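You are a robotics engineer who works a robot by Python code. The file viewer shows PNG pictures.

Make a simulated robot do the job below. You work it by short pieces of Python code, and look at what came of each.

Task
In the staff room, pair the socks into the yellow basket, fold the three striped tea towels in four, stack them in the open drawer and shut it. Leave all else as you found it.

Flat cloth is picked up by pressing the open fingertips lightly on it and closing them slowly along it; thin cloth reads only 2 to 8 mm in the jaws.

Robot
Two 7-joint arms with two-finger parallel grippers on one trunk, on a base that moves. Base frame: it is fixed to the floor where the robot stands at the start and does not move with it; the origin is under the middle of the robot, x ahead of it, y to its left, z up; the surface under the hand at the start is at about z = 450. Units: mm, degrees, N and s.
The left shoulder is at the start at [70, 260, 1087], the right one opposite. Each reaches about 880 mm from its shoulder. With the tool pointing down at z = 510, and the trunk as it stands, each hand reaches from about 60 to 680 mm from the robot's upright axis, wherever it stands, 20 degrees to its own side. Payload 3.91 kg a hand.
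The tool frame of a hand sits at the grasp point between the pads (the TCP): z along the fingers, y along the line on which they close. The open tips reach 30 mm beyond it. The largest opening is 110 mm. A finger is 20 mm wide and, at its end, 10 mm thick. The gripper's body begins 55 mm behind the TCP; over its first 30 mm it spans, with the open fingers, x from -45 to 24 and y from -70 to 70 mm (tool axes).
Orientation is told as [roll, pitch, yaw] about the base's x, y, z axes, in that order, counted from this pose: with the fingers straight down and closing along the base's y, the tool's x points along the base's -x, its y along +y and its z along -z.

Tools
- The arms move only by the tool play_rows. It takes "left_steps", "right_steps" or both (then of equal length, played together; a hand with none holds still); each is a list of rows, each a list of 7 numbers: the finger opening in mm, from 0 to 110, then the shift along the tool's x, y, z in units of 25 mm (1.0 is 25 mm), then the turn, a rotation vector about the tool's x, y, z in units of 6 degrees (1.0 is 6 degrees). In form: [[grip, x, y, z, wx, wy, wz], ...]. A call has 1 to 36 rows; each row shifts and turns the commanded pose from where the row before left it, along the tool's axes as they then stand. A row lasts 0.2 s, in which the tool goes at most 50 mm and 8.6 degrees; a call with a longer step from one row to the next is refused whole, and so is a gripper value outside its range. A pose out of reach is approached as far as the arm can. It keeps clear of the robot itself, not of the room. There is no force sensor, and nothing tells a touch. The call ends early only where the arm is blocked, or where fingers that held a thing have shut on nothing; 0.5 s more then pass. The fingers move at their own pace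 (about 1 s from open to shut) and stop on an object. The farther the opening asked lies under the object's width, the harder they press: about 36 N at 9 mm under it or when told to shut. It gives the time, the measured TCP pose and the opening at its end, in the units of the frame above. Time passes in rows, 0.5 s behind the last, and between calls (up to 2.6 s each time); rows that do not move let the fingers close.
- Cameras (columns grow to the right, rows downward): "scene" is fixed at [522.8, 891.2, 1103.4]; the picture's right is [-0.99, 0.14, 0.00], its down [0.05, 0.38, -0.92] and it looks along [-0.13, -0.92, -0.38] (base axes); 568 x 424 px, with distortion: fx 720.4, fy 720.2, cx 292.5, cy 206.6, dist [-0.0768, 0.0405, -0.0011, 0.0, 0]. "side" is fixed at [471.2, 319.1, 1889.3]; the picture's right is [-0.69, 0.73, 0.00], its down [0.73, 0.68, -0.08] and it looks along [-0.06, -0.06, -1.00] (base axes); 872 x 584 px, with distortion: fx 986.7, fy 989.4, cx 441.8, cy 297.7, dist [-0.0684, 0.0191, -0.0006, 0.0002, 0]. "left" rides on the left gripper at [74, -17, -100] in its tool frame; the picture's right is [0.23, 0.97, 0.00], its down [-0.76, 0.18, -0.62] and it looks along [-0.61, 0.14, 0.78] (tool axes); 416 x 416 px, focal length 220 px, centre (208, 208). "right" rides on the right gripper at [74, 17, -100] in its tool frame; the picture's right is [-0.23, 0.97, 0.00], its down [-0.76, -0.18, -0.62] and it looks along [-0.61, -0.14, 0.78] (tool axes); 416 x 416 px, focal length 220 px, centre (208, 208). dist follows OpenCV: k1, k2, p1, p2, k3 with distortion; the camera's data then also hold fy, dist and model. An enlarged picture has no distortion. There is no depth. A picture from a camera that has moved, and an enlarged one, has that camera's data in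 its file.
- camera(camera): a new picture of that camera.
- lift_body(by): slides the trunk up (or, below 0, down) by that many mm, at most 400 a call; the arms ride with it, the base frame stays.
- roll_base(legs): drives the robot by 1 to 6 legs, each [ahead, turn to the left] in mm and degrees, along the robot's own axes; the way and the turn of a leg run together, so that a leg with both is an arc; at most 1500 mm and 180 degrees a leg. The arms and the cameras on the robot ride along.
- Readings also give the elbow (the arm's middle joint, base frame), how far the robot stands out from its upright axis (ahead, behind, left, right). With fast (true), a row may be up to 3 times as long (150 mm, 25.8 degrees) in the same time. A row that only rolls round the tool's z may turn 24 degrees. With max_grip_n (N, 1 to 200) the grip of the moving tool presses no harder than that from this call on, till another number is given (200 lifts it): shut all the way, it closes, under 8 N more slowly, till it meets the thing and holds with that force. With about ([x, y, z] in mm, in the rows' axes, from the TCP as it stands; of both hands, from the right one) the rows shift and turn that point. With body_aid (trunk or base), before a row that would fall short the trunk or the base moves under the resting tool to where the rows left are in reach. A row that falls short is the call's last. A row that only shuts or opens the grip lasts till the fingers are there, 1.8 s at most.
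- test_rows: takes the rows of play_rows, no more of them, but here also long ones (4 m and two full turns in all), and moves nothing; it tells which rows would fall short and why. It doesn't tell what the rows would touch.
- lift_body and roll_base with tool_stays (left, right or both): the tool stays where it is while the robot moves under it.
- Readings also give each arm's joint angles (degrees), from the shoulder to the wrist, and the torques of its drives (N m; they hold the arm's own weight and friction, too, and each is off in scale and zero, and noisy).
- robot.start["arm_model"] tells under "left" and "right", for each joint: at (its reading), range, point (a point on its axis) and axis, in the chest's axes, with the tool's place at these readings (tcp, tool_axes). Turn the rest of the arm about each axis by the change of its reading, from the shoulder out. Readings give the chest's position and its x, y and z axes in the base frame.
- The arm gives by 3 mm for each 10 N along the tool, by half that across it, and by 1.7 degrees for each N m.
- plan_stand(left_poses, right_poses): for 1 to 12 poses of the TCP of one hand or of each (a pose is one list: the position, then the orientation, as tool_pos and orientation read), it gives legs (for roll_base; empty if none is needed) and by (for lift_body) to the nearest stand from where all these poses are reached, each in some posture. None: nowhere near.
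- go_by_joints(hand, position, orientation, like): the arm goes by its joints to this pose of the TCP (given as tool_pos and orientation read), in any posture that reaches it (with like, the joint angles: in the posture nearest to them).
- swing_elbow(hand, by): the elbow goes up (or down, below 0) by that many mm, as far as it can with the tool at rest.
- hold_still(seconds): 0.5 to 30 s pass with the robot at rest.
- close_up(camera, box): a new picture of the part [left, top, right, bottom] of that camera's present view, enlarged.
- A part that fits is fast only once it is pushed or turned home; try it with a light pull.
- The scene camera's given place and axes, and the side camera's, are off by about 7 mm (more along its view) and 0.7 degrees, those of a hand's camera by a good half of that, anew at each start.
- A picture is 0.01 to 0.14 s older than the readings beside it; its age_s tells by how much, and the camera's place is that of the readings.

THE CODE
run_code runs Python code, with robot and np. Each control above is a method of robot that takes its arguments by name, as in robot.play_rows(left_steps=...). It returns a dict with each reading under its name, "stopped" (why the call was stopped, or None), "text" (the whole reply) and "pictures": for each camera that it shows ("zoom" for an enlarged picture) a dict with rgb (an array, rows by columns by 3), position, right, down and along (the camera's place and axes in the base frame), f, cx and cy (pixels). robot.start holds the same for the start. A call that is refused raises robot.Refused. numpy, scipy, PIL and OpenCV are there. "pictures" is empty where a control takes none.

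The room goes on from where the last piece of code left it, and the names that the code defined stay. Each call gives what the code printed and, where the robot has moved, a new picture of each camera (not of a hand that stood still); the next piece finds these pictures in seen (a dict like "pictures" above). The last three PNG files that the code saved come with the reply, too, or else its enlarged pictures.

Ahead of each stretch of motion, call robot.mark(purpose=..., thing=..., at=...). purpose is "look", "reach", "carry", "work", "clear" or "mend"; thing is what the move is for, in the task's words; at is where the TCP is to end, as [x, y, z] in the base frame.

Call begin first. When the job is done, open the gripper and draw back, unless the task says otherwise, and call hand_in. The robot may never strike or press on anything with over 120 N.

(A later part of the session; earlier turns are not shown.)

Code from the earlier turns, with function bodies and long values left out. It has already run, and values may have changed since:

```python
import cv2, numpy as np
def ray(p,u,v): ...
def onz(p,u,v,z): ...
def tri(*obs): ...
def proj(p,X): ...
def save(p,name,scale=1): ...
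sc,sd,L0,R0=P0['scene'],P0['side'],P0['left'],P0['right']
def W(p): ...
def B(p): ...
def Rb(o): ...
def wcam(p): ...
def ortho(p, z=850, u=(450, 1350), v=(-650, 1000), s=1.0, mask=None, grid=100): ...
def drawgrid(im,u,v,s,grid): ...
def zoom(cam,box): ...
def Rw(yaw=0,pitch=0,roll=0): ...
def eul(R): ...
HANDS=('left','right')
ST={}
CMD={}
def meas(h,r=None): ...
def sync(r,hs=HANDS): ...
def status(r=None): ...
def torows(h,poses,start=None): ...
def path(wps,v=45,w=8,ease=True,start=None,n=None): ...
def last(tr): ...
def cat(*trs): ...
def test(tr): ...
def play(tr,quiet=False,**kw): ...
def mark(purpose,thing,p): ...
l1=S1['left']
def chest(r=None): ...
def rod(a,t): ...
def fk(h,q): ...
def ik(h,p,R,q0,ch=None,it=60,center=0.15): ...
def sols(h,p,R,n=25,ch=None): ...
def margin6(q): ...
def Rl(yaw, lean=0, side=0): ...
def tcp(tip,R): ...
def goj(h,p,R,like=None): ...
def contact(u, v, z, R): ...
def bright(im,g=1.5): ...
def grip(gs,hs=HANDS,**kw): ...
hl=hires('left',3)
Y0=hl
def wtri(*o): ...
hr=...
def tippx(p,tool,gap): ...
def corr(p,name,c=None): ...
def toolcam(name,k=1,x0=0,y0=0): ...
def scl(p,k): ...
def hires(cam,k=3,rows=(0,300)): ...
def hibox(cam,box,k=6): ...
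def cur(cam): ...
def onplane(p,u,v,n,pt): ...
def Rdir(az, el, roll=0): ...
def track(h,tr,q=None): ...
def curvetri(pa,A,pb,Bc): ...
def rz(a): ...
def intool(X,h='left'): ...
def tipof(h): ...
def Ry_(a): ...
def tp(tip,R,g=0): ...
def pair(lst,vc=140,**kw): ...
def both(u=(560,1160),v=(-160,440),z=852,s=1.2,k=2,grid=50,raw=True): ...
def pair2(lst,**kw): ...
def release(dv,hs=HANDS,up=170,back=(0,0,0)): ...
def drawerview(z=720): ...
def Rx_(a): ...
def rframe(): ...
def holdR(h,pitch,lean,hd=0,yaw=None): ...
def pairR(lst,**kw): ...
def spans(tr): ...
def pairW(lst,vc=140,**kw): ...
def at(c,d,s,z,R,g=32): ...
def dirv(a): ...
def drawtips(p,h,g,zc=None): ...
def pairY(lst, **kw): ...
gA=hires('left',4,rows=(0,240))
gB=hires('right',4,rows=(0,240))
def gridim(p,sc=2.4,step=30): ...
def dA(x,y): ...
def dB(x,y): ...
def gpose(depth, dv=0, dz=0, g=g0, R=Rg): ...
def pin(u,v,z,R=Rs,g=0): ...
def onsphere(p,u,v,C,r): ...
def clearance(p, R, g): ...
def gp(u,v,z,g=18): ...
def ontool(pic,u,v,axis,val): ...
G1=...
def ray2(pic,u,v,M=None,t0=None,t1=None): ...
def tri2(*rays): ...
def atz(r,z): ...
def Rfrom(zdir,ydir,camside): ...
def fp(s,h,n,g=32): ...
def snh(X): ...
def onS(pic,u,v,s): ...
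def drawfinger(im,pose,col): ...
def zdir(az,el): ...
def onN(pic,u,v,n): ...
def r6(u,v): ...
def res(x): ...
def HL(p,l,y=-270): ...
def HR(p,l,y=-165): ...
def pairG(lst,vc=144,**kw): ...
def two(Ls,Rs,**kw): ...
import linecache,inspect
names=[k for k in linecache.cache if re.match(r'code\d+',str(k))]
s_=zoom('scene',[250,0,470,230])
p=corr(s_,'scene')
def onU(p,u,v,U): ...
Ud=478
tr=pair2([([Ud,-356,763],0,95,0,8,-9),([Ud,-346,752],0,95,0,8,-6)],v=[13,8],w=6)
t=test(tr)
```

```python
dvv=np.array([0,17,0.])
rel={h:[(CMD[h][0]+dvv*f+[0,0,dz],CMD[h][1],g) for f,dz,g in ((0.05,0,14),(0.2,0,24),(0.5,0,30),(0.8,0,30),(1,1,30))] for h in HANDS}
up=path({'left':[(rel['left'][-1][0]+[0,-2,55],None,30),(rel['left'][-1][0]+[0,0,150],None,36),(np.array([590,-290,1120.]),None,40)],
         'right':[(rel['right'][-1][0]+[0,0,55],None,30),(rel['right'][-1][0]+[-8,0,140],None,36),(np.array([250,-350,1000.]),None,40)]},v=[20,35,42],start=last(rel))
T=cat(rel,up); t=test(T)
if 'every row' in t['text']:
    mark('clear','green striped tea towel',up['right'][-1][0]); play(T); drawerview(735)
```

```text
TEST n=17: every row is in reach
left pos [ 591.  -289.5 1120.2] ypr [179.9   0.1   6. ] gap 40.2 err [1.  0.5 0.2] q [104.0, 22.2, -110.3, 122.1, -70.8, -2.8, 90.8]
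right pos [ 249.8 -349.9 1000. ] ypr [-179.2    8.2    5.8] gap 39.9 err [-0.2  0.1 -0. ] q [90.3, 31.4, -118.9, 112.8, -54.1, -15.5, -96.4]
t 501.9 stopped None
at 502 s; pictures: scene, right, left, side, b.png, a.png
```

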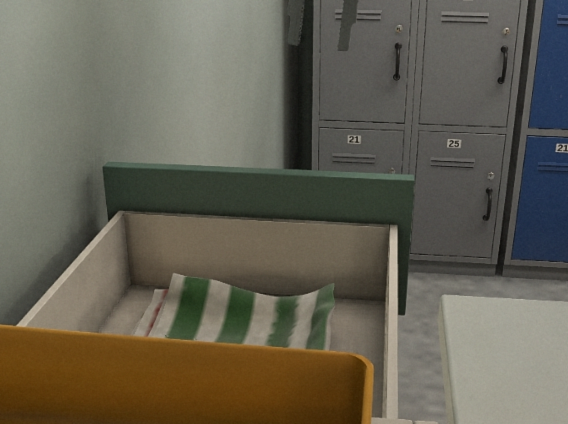

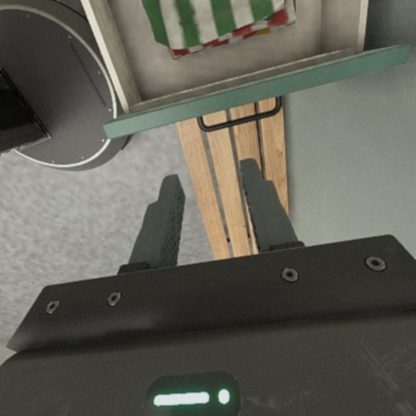

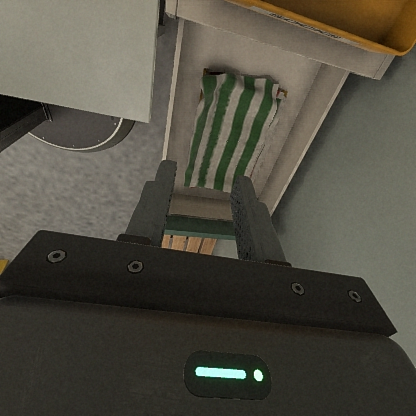

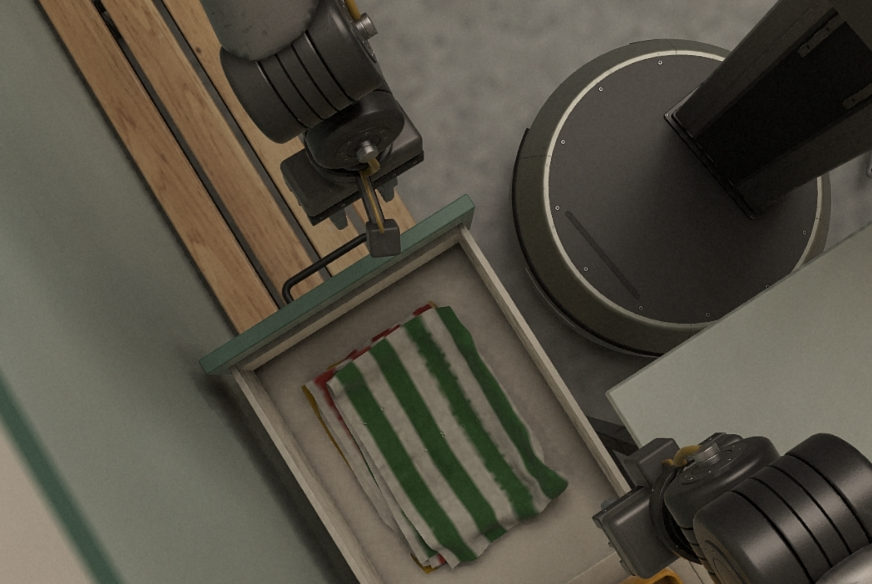

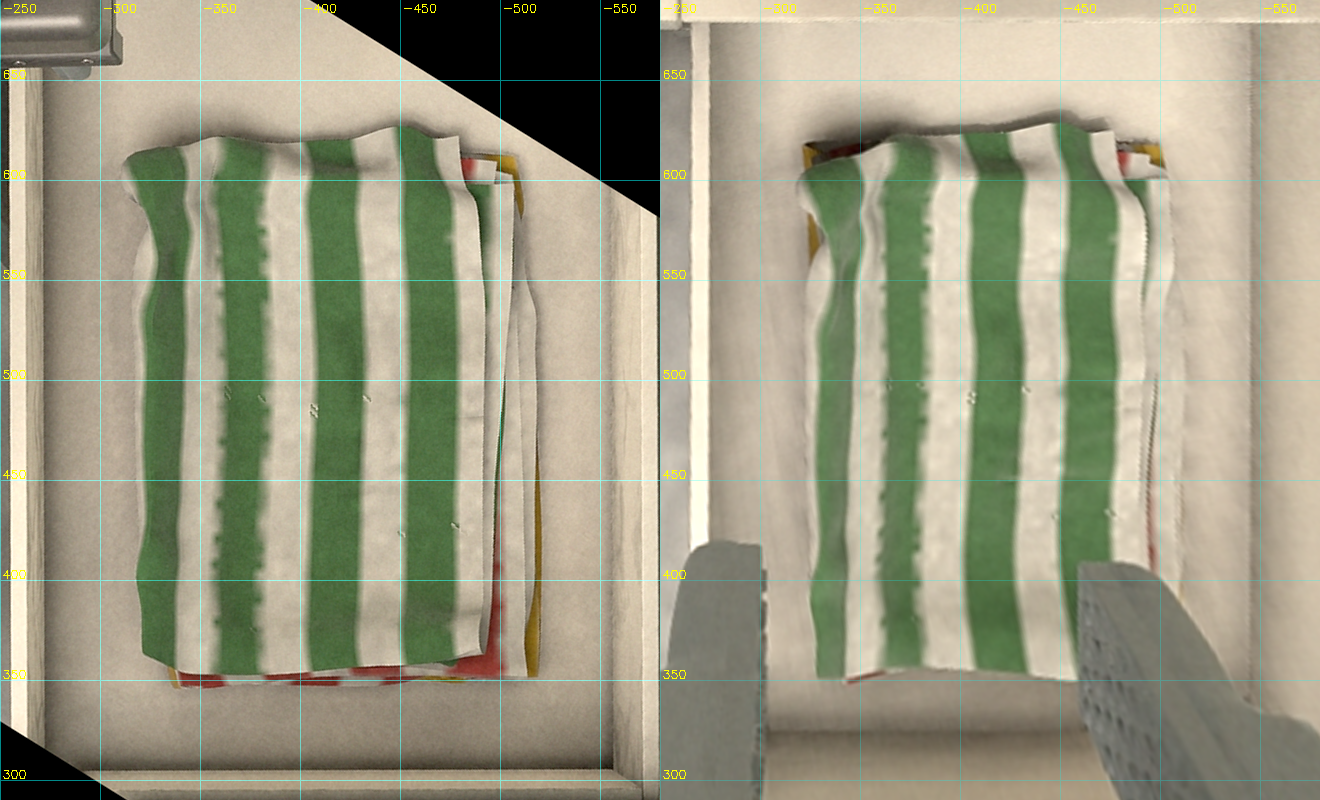

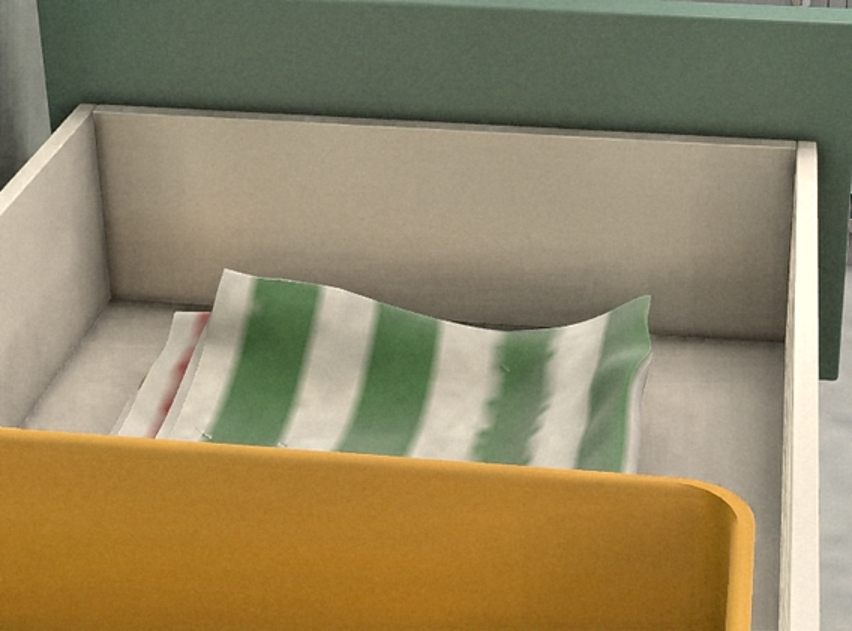

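```python
pr=hibox('right',[80,0,416,200],4); ps=corr(zoom('side',[180,170,500,400]),'side'); pl=hibox('left',[120,0,416,160],4)
save(pr['rgb'],'a.png'); save(bright(ps['rgb']),'b.png'); save(bright(pl['rgb']),'c.png')
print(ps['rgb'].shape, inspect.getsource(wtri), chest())
```

```text
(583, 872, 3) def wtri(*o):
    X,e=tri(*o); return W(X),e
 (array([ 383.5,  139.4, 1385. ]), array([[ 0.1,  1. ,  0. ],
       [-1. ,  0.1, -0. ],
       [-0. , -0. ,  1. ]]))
at 502 s; pictures: a.png, b.png, c.png
```

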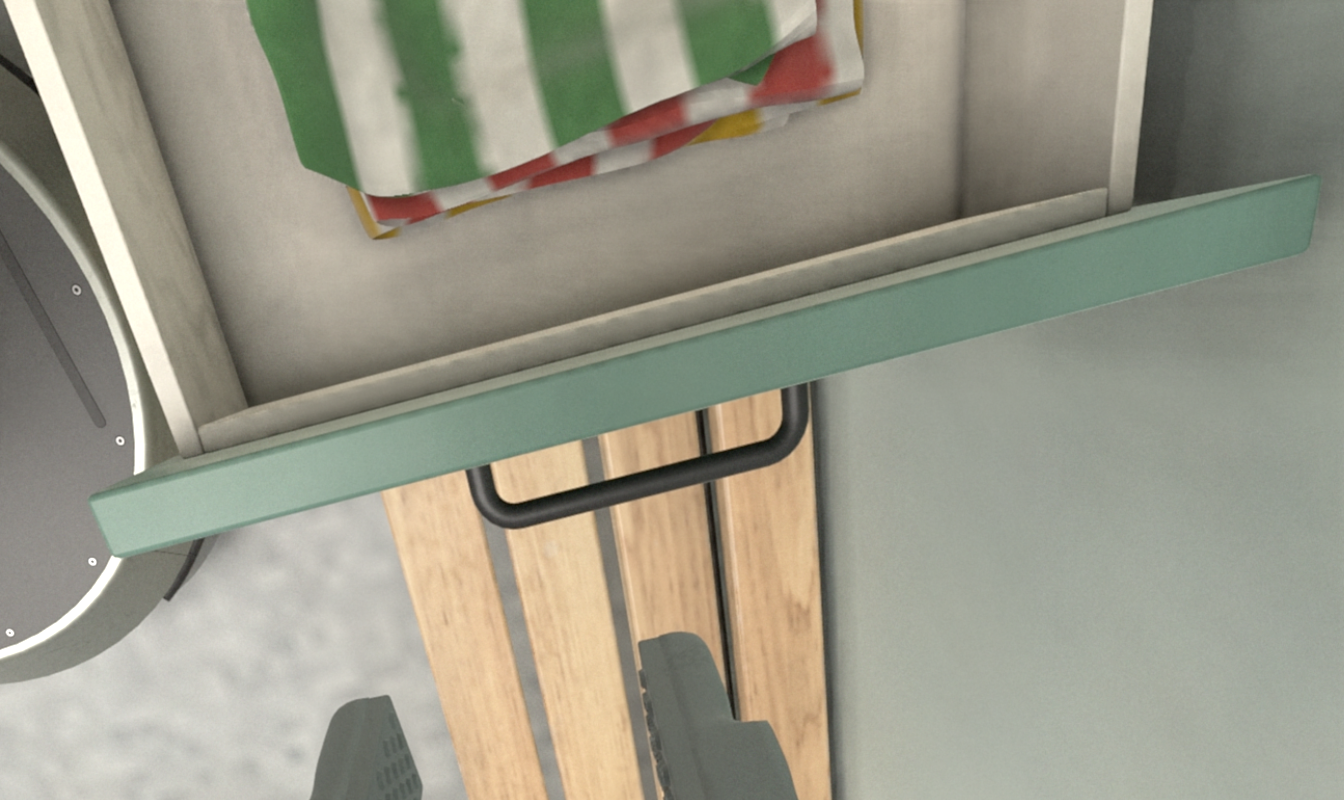

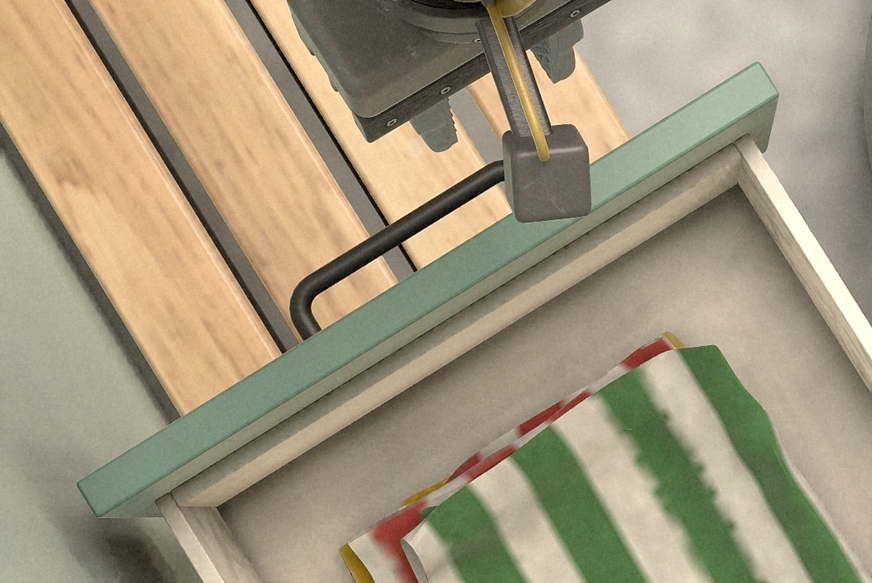

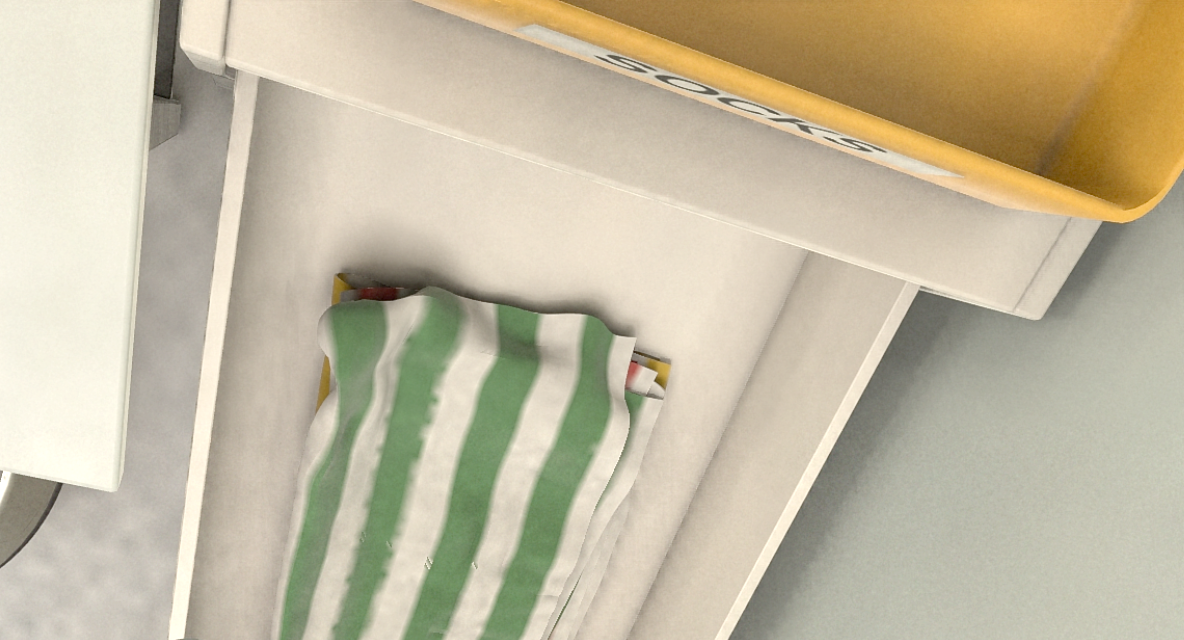

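```python
print('panel outer L',wtri((pr,113,556),(ps,759,62)))
print('panel inner L',wtri((pr,90,496),(ps,778,95)))
print('panel outer R',wtri((pr,1308,250),(ps,78,484)))
print('panel inner R',wtri((pr,1317,175),(ps,98,517)))
print('handle R bend',wtri((pr,787,443),(ps,303,297)))
for z in (760,780,800,820):
    print(z, W(onz(pr,640,483,z)), W(onz(ps,410,223,z)), W(onz(pr,490,508,z)))
for px in ((182,48),(1037,318),(560,170)):
    print('cab',W(onz(pl,*px,850)))
```

```text
panel outer L (array([ 277. , -245.6,  833.1]), [1.0, 1.0])
panel inner L (array([ 293.7, -246.6,  833.4]), [1.3, 1.3])
panel outer R (array([ 278.4, -583.1,  844.3]), [0.3, 0.3])
panel inner R (array([ 294.7, -583.4,  842.5]), [0.0, 0.0])
handle R bend (array([ 248.6, -469.5,  763. ]), [0.4, 0.4])
760 [ 247.6 -414.7  760. ] [ 244.5 -410.9  760. ] [ 252.4 -357.9  760. ]
780 [ 251.3 -411.2  780. ] [ 247.7 -410.2  780. ] [ 255.7 -357.7  780. ]
800 [ 254.9 -407.7  800. ] [ 251.  -409.6  800. ] [ 259.1 -357.5  800. ]
820 [ 258.6 -404.3  820. ] [ 254.2 -409.   820. ] [ 262.4 -357.3  820. ]
cab [ 677.  -247.5  850. ]
cab [ 677. -585.  850.]
cab [ 676.3 -376.1  850. ]
at 502 s; pictures: none, as the robot has not moved
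```

```python
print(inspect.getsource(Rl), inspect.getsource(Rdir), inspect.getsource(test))
def RP(az,tilt):  # tool leaning so that it points toward azimuth az, camera on the upper side
    return rz(az)@Ry_(-tilt)@Rw(-180)
for az,tl in ((0,45),(-20,45),(-30,50)):
    R=RP(az,tl); print(az,tl,'z',R[:,2].round(2),'x',R[:,0].round(2))
    ap=path({'right':[tp([205,-390,900],RP(az*0.7,tl*0.75),0),tp([228,-412,822],R,0),tp([255,-415,810],R,0)]},v=[35,25,15],w=7)
    pu=path({'right':[tp([655,-415,810],R,0)]},v=25,start=last(ap))
    t=test(cat(ap,pu)); print(t['text'][:600])
```

```text
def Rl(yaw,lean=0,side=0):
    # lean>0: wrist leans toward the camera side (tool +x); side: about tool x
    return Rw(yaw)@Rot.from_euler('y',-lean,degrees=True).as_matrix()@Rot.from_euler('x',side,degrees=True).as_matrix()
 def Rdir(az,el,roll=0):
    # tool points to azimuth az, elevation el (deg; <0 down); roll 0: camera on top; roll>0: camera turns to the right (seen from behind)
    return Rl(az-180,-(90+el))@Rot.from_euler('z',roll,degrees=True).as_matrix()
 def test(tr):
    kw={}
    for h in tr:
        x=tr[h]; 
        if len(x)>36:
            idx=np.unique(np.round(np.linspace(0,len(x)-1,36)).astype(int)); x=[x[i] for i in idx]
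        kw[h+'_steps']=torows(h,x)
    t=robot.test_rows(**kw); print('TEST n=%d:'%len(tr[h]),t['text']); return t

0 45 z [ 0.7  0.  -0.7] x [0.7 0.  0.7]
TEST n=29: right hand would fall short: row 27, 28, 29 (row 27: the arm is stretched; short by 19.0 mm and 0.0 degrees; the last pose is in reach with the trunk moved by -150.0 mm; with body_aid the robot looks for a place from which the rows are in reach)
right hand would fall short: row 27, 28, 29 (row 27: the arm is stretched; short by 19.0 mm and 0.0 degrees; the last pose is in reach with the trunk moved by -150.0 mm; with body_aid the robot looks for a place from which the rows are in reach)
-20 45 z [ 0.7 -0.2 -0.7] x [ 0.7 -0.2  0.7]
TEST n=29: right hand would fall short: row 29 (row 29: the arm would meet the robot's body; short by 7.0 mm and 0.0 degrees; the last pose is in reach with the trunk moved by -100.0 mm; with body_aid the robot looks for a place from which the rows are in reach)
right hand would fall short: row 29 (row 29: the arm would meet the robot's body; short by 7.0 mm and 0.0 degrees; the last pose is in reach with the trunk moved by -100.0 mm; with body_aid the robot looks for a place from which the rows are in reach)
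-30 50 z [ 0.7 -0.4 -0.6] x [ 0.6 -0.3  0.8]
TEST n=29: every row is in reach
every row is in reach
at 502 s; pictures: scene, side
```

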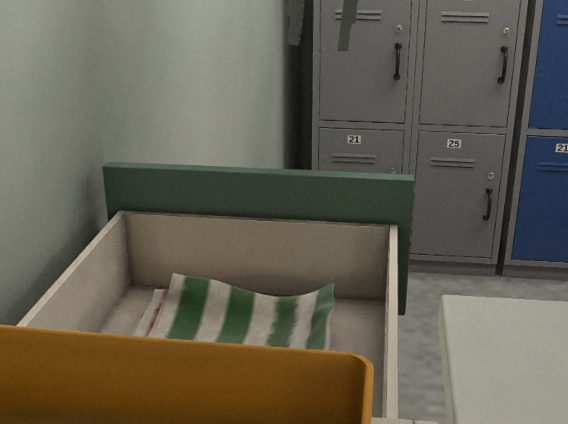

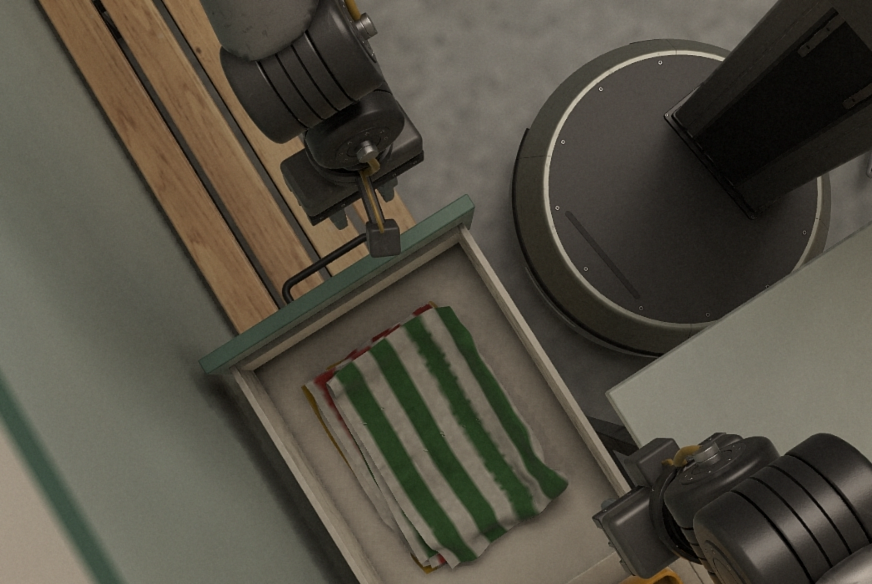

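```python
R=RP(-30,50); Vp=-402
RLv=Ry_(0)@Rx_(-20)@Rw(-180); print(RLv[:,2])
ap=path({'right':[tp([212,-385,900],RP(-20,36),0),tp([232,Vp+2,826],R,0),tp([258,Vp,812],R,0)],
         'left':[(np.array([690,-250,1150.]),Rx_(-12)@Rw(-180),40),(np.array([775,-222,1168.]),RLv,40),(np.array([790,-215,1170.]),RLv,40)]},v=[38,30,14],w=7)
pu=path({'right':[tp([290,Vp,812],R,0),tp([590,Vp,812],R,0),tp([636,Vp,812],R,0)]},v=[10,22,11],start=last(ap))
pu2=dict(pu); pu2['left']=[ap['left'][-1]]*len(pu['right'])
end=path({'right':[tp([662,Vp,812],R,0)]},v=8,start=last(pu)); end['left']=[ap['left'][-1]]*len(end['right'])
t=test(cat(ap,pu2,end))
if 'every row' in t['text']:
    mark('reach','drawer',ap['right'][-1][0]); play(ap)
    print(W(np.array(ST['r']['right_elbow'])) if 'right_elbow' in ST['r'] else [k for k in ST['r'] if 'elbow' in k])
    a=hires('left',2); b=hires('right',2); save(np.hstack([a['rgb'],b['rgb']]),'a.png')
```

```text
[ 0.  -0.3 -0.9]
TEST n=40: every row is in reach
left pos [ 790.5 -214.8 1170.5] ypr [180.   -0.2  20.2] gap 40.2 err [0.5 0.2 0.5] q [118.9, 64.7, -117.7, 143.6, -72.3, -12.7, 68.9]
right pos [ 236.6 -390.6  831.5] ypr [150.2  49.8  -0.1] gap 0.0 err [-1.5 -0.1  0.2] q [49.2, 42.3, -108.8, 82.4, 7.7, -1.5, -119.3]
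t 504.8 stopped None
[ -69.2 -210.2 1183. ]
at 505 s; pictures: scene, right, left, side, a.png
```

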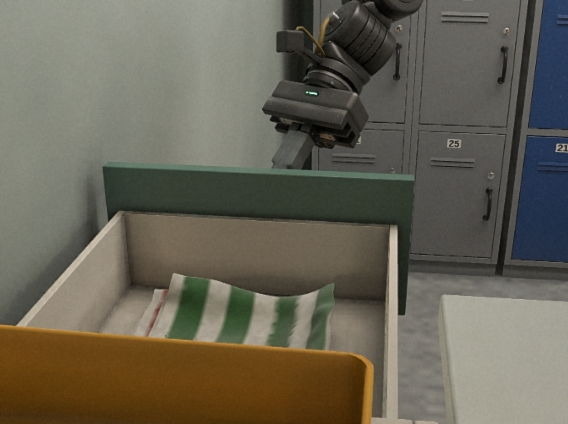

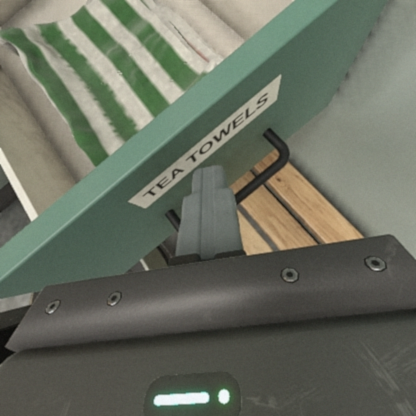

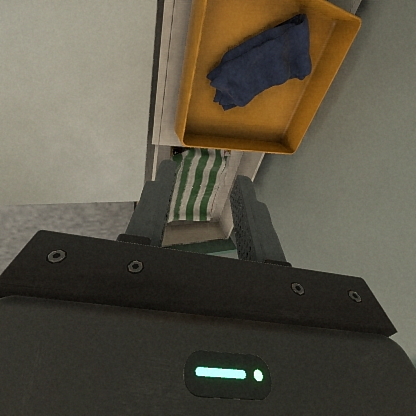

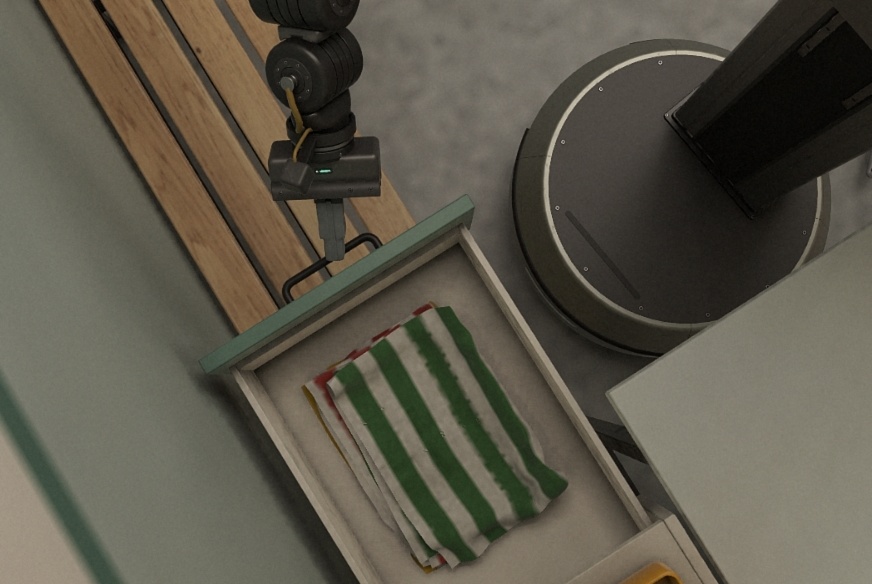

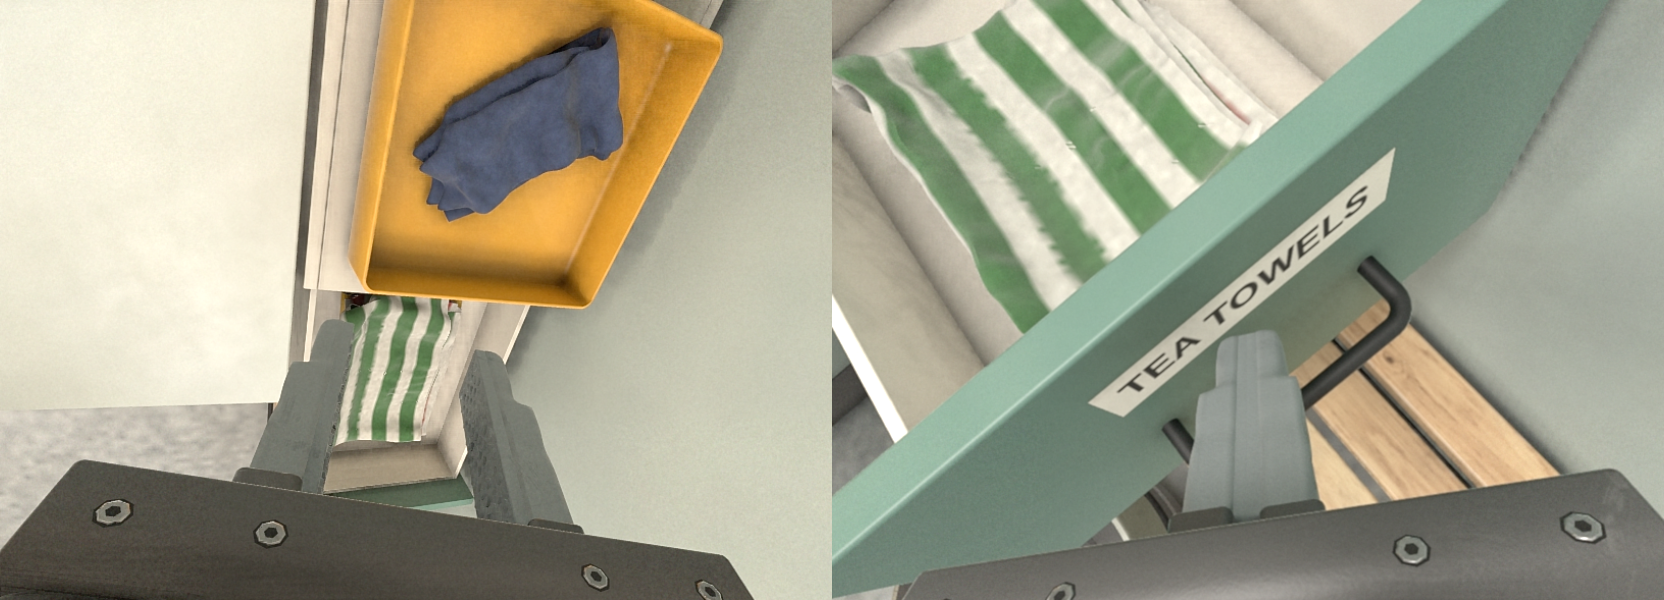

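```python
mark('work','drawer',pu['right'][-1][0]); play(pu)
b=hires('right',2); a=hires('left',2); save(np.hstack([a['rgb'],b['rgb']]),'a.png')
p=corr(zoom('side',[400,400,720,584]),'side'); save(bright(p['rgb']),'b.png')
```

```text
left pos [ 790.9 -214.6 1170.3] ypr [180.   -0.2  20.2] gap 40.2 err [0.9 0.4 0.3] q [119.0, 64.7, -117.7, 143.7, -72.4, -12.6, 69.0]
right pos [ 615.6 -389.3  830.8] ypr [149.9  50.   -0.3] gap 0.0 err [-0.5  1.2 -0.5] q [47.6, -8.8, -102.4, 43.4, -3.3, -12.6, -111.4]
t 510.1 stopped None
at 510 s; pictures: scene, right, side, a.png, b.png
```

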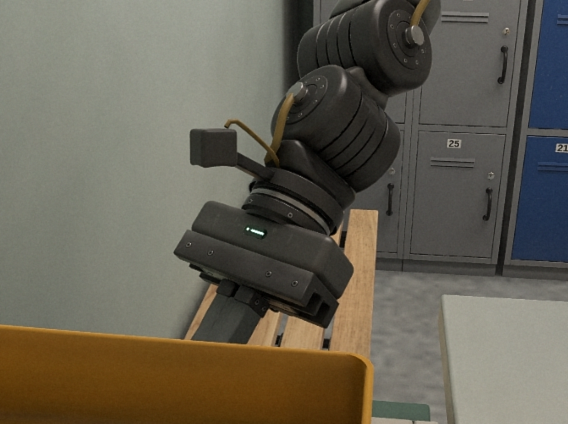

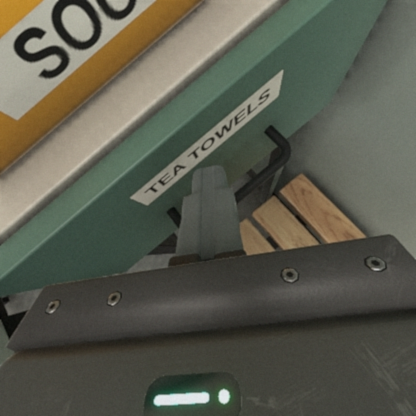

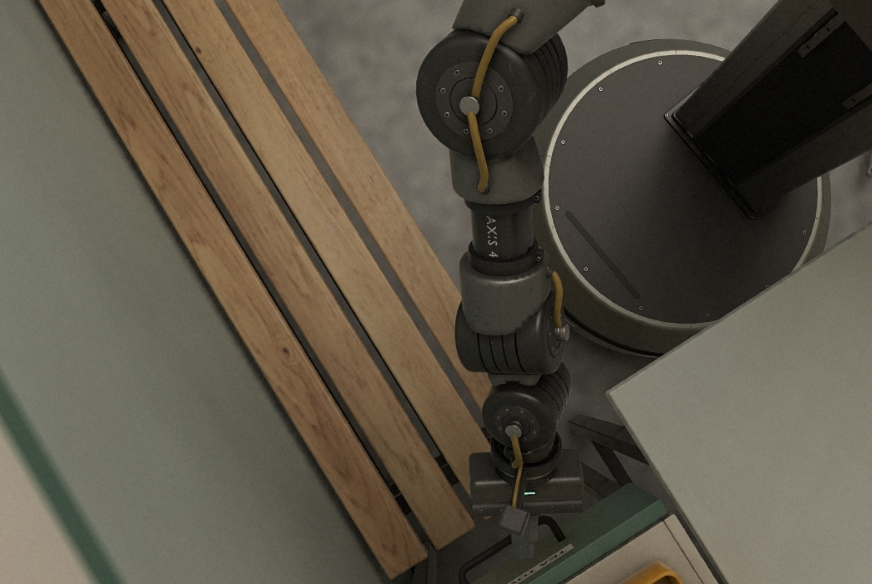

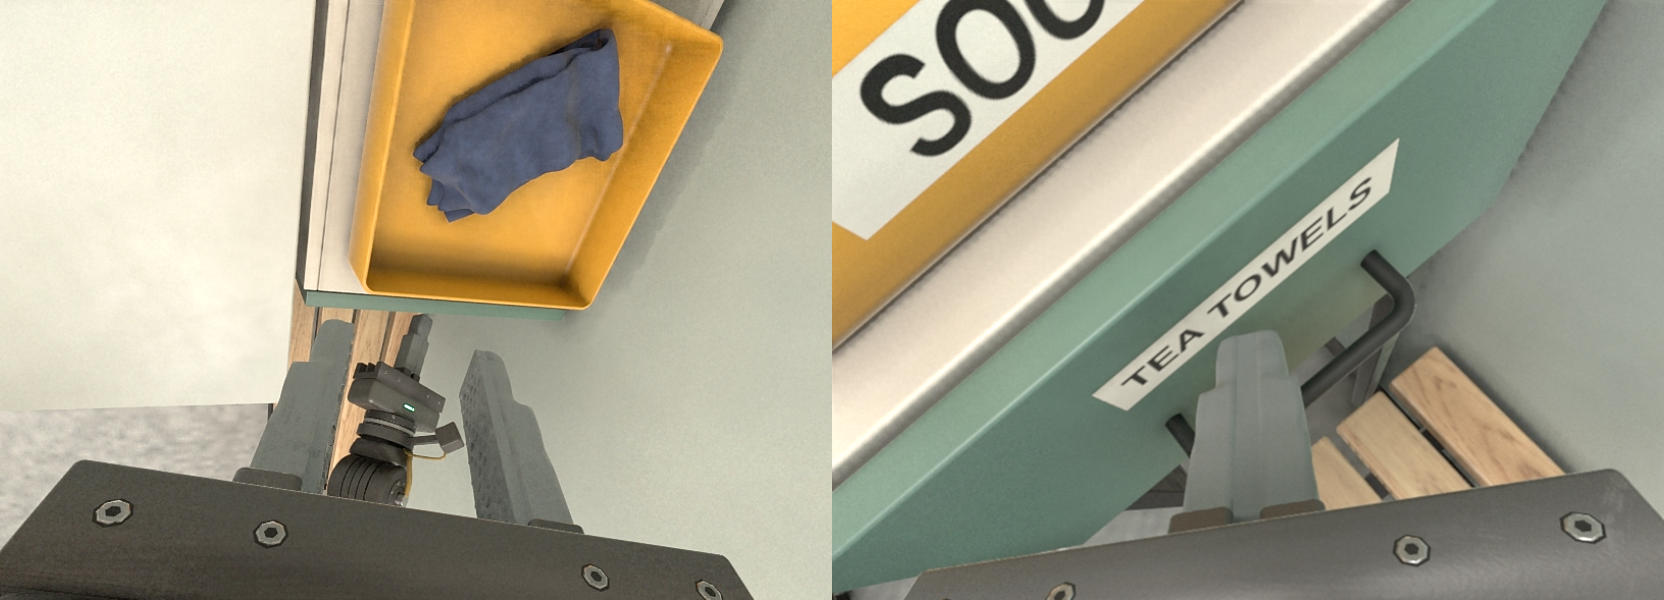

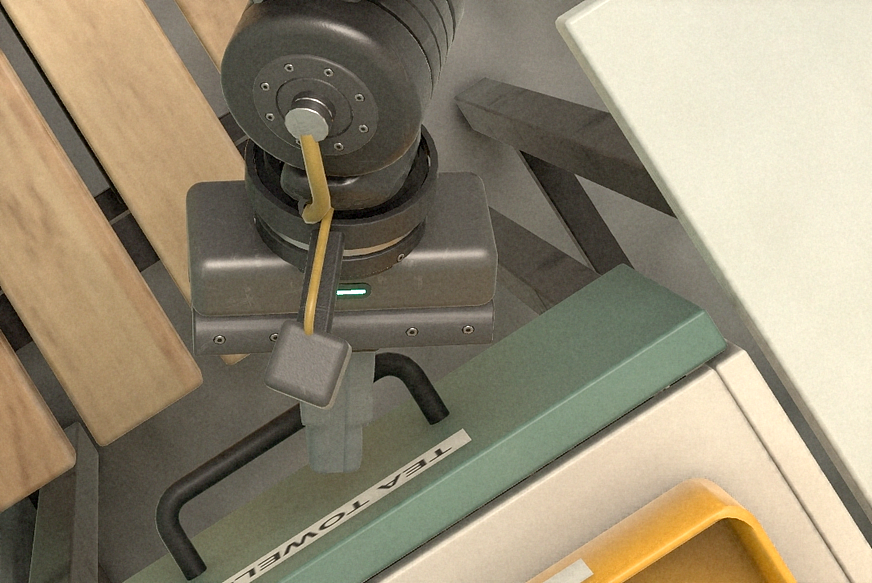

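```python
for px,z in (((703,307),843),((727,345),843),((746,352),850),((711,367),850)):
    print(px,W(onz(p,*px,z)))
p2=corr(zoom('side',[620,480,700,540]),'side'); save(bright(p2['rgb']),'a.png')
l2=hibox('left',[135,120,205,175],6); save(l2['rgb'],'b.png',2)
s2=zoom('scene',[360,370,460,424]); save(bright(s2['rgb']),'c.png')
```

```text
(703, 307) [ 658.2 -245.7  843. ]
(727, 345) [ 675.4 -245.7  843. ]
(746, 352) [ 679.8 -241.8  850. ]
(711, 367) [ 677.5 -256.4  850. ]
at 510 s; pictures: a.png, b.png, c.png
```

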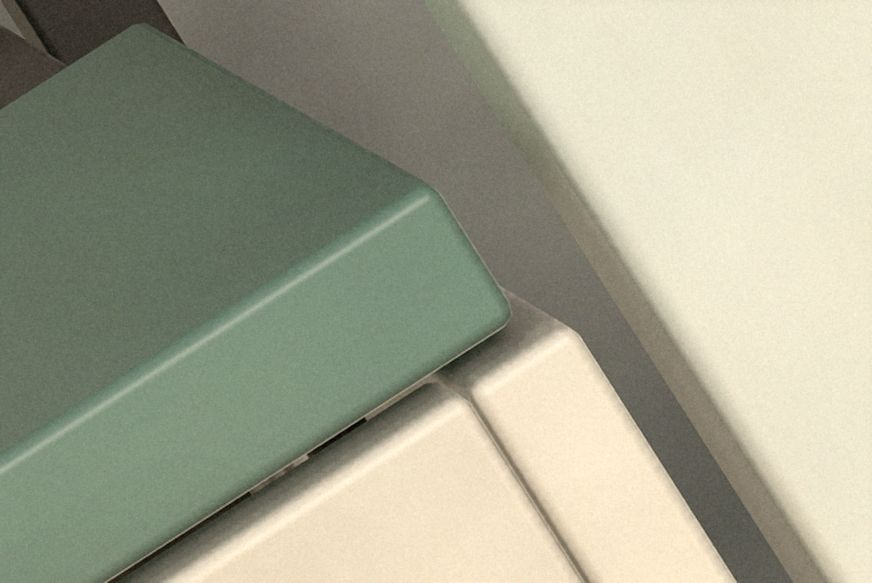

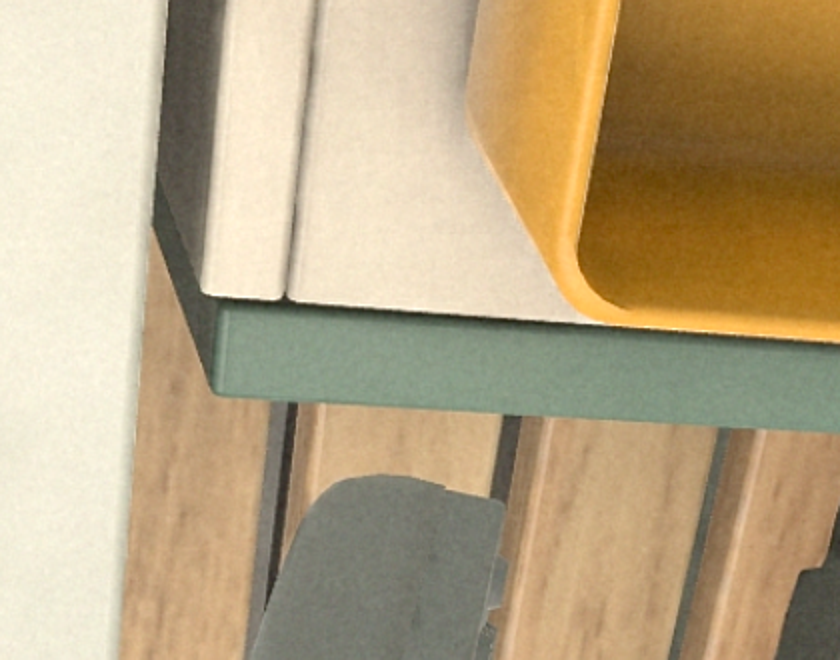

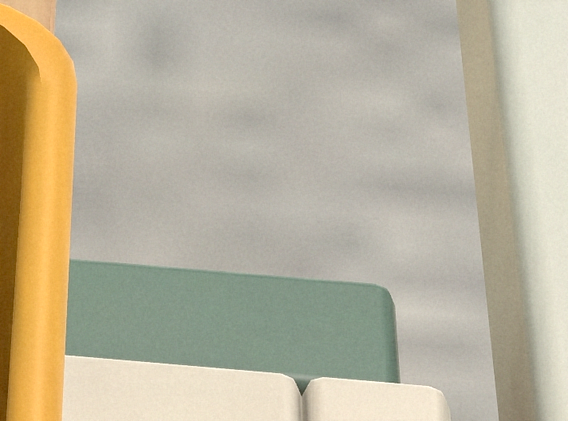

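```python
status()
P=robot.start['pictures']; print({k:v['rgb'].shape for k,v in P.items()})
save(bright(P['side']['rgb']),'a.png'); save(bright(P['scene']['rgb']),'b.png')
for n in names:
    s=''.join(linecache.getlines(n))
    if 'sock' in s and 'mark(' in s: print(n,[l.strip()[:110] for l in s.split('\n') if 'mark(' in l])
```

```text
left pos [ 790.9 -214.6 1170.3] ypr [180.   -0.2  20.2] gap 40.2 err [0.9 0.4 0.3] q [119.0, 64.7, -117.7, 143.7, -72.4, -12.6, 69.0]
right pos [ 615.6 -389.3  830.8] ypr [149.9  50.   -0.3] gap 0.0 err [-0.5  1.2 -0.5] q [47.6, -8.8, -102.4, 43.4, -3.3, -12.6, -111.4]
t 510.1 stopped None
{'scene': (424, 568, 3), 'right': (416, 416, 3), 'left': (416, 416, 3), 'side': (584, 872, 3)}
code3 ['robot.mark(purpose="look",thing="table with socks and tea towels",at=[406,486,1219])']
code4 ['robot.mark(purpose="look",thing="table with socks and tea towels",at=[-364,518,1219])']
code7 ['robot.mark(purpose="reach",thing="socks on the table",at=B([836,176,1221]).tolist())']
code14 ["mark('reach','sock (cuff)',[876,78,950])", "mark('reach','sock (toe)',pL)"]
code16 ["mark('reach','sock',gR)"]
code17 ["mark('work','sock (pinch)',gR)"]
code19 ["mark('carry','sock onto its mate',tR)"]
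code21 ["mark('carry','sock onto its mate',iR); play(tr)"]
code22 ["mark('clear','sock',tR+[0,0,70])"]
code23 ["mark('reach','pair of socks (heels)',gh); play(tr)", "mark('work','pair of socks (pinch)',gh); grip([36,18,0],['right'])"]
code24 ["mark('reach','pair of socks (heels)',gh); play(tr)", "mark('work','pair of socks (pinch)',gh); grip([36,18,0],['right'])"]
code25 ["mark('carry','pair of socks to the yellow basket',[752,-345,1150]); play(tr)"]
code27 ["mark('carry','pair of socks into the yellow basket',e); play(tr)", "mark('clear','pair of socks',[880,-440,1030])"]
at 510 s; pictures: a.png, b.png
```

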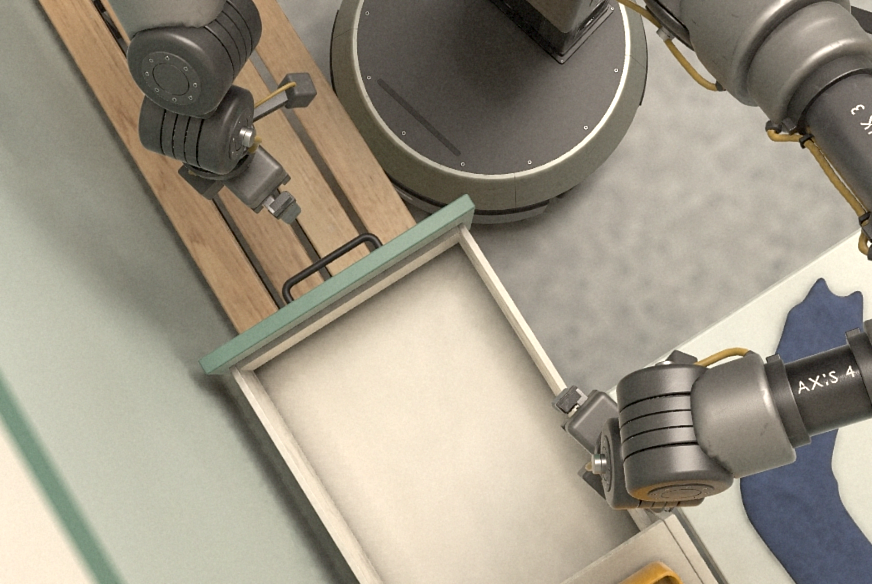

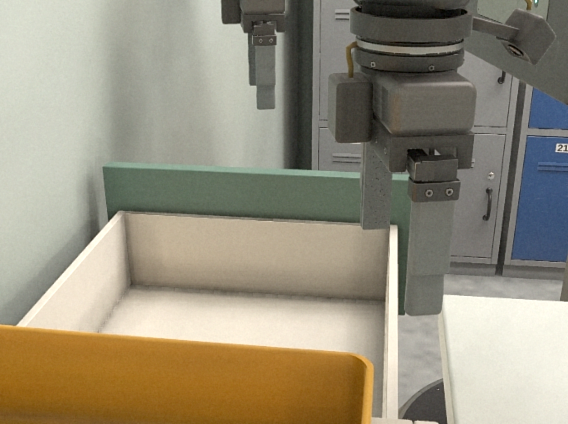

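```python
tr=path({'right':[tp([590,-385,850],RP(-30,48),40),tp([480,-340,990],RP(-25,35),70)]},v=[25,38],w=7)
t=test(tr)
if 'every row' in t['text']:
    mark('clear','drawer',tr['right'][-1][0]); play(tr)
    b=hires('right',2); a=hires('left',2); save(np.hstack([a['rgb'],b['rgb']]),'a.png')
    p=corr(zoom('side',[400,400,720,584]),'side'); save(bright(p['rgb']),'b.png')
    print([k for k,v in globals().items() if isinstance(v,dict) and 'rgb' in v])
```

```text
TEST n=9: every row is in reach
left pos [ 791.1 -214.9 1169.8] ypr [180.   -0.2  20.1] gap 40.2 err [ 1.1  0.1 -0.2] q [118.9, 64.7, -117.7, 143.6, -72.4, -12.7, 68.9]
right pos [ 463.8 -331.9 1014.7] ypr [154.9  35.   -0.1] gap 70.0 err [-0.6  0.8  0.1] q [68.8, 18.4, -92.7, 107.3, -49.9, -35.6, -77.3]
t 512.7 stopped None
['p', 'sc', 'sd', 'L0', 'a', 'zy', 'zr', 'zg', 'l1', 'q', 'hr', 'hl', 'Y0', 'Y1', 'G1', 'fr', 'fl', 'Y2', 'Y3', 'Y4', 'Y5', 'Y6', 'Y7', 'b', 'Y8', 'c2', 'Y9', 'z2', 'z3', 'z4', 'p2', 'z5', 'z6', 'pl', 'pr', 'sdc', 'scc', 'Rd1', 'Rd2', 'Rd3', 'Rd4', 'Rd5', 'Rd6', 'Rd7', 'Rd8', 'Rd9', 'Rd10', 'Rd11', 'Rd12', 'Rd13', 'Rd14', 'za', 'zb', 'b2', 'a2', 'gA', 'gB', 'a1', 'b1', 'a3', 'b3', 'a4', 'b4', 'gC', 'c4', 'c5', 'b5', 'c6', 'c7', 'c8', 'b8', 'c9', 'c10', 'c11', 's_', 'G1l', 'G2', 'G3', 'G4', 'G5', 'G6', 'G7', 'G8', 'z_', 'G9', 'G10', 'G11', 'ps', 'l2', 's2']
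at 513 s; pictures: scene, right, side, a.png, b.png
```

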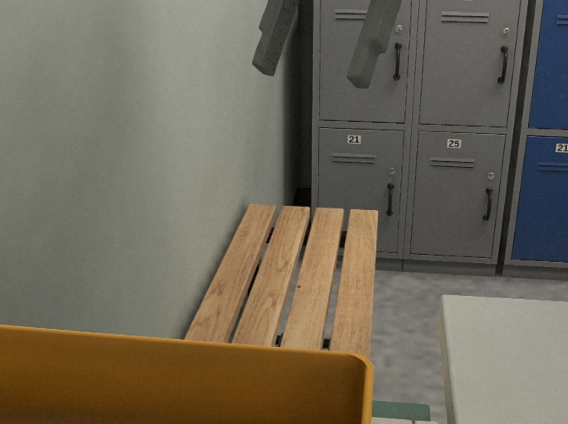

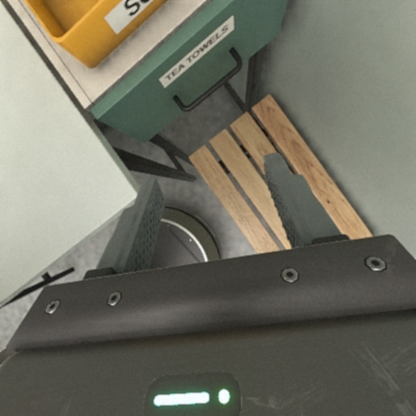

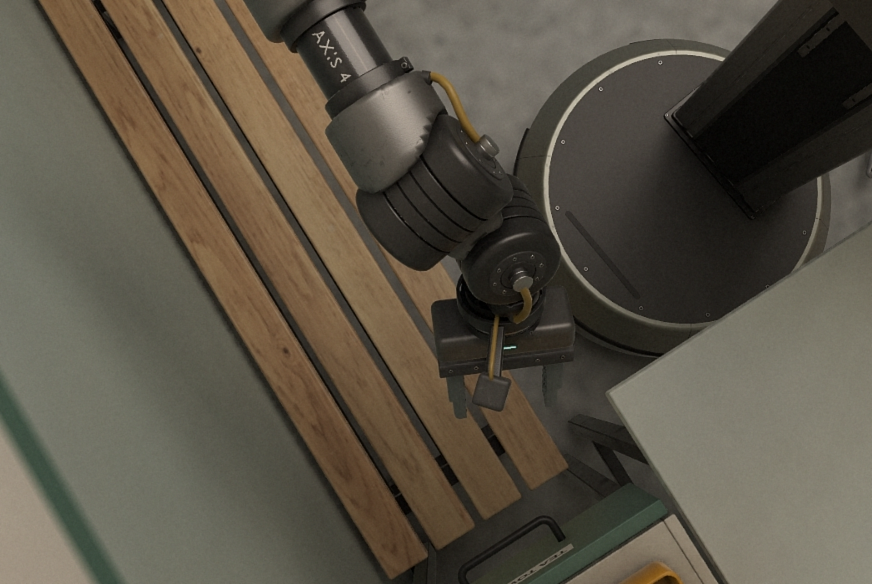

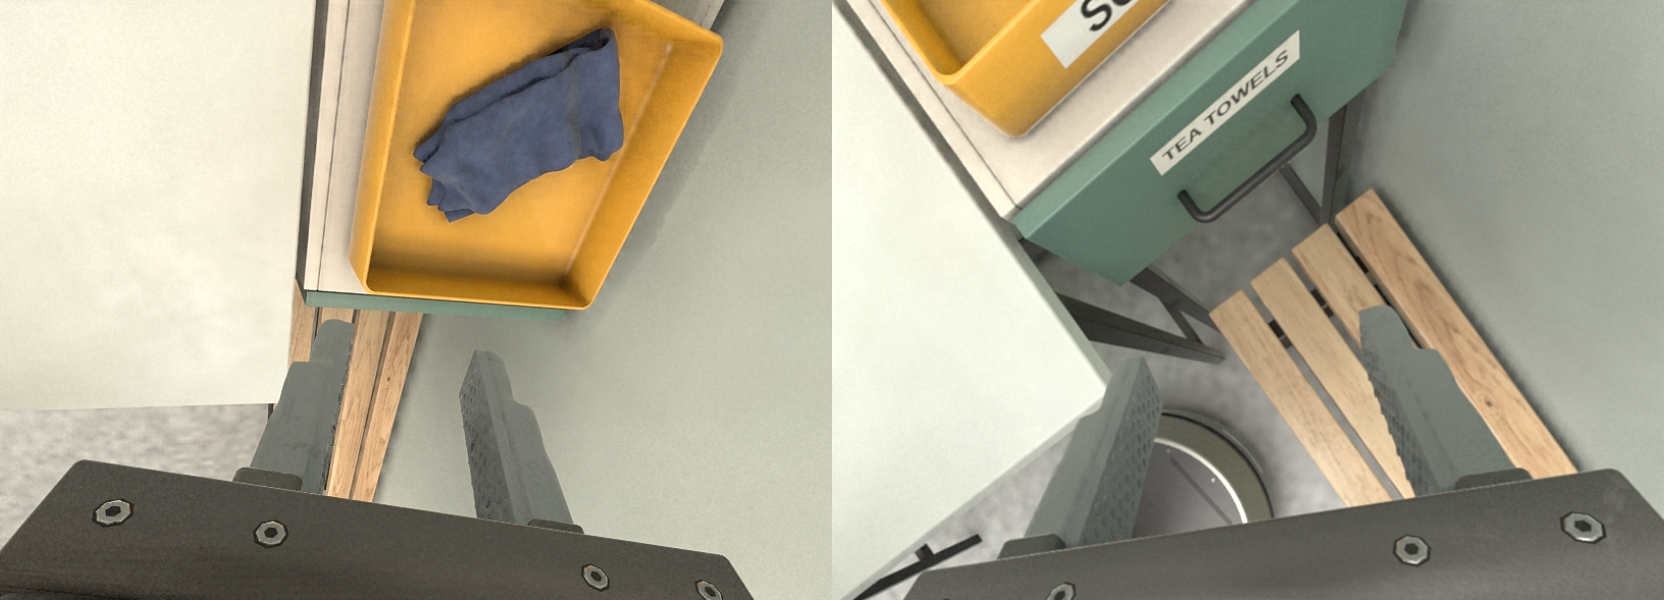

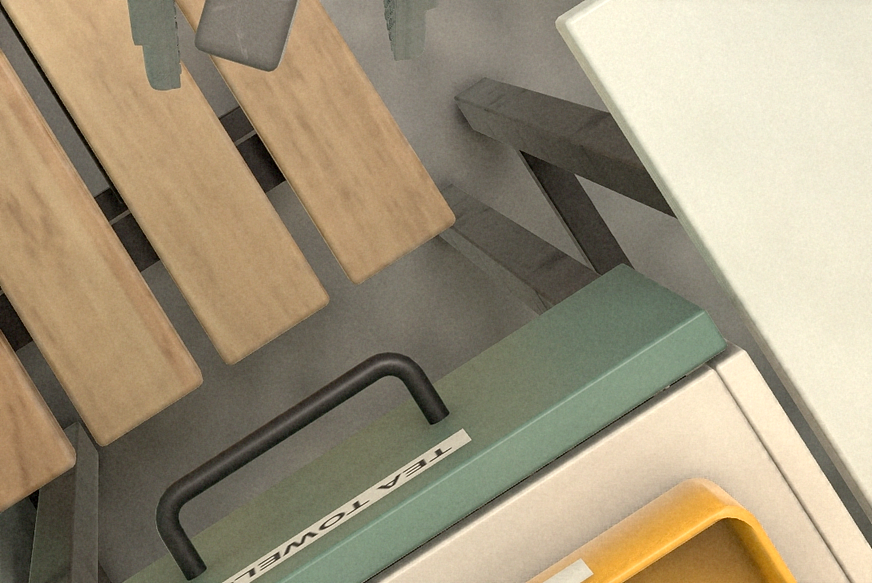

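```python
print(L0['rgb'].shape,l1['rgb'].shape)
save(bright(L0['rgb']),'a.png'); save(bright(l1['rgb']),'b.png')
```

```text
(416, 416, 3) (416, 416, 3)
at 513 s; pictures: a.png, b.png
```

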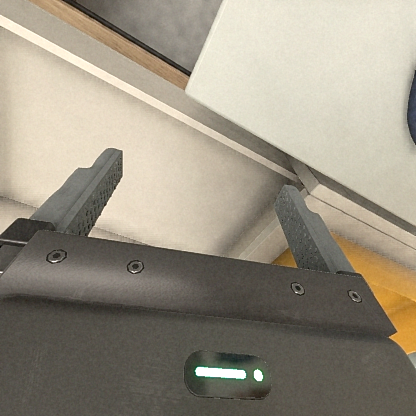

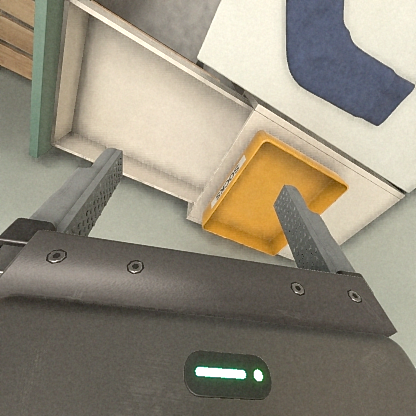

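```python
def small(x,w=560):
    im=bright(x['rgb']); return cv2.resize(np.ascontiguousarray(im),(w,w),interpolation=cv2.INTER_AREA)
import cv2
save(np.vstack([np.hstack([small(x) for x in (hr,hl,Y0)]),np.hstack([small(x) for x in (G1,gA,gB)])]),'a.png')
```

```text
at 513 s; pictures: a.png
```

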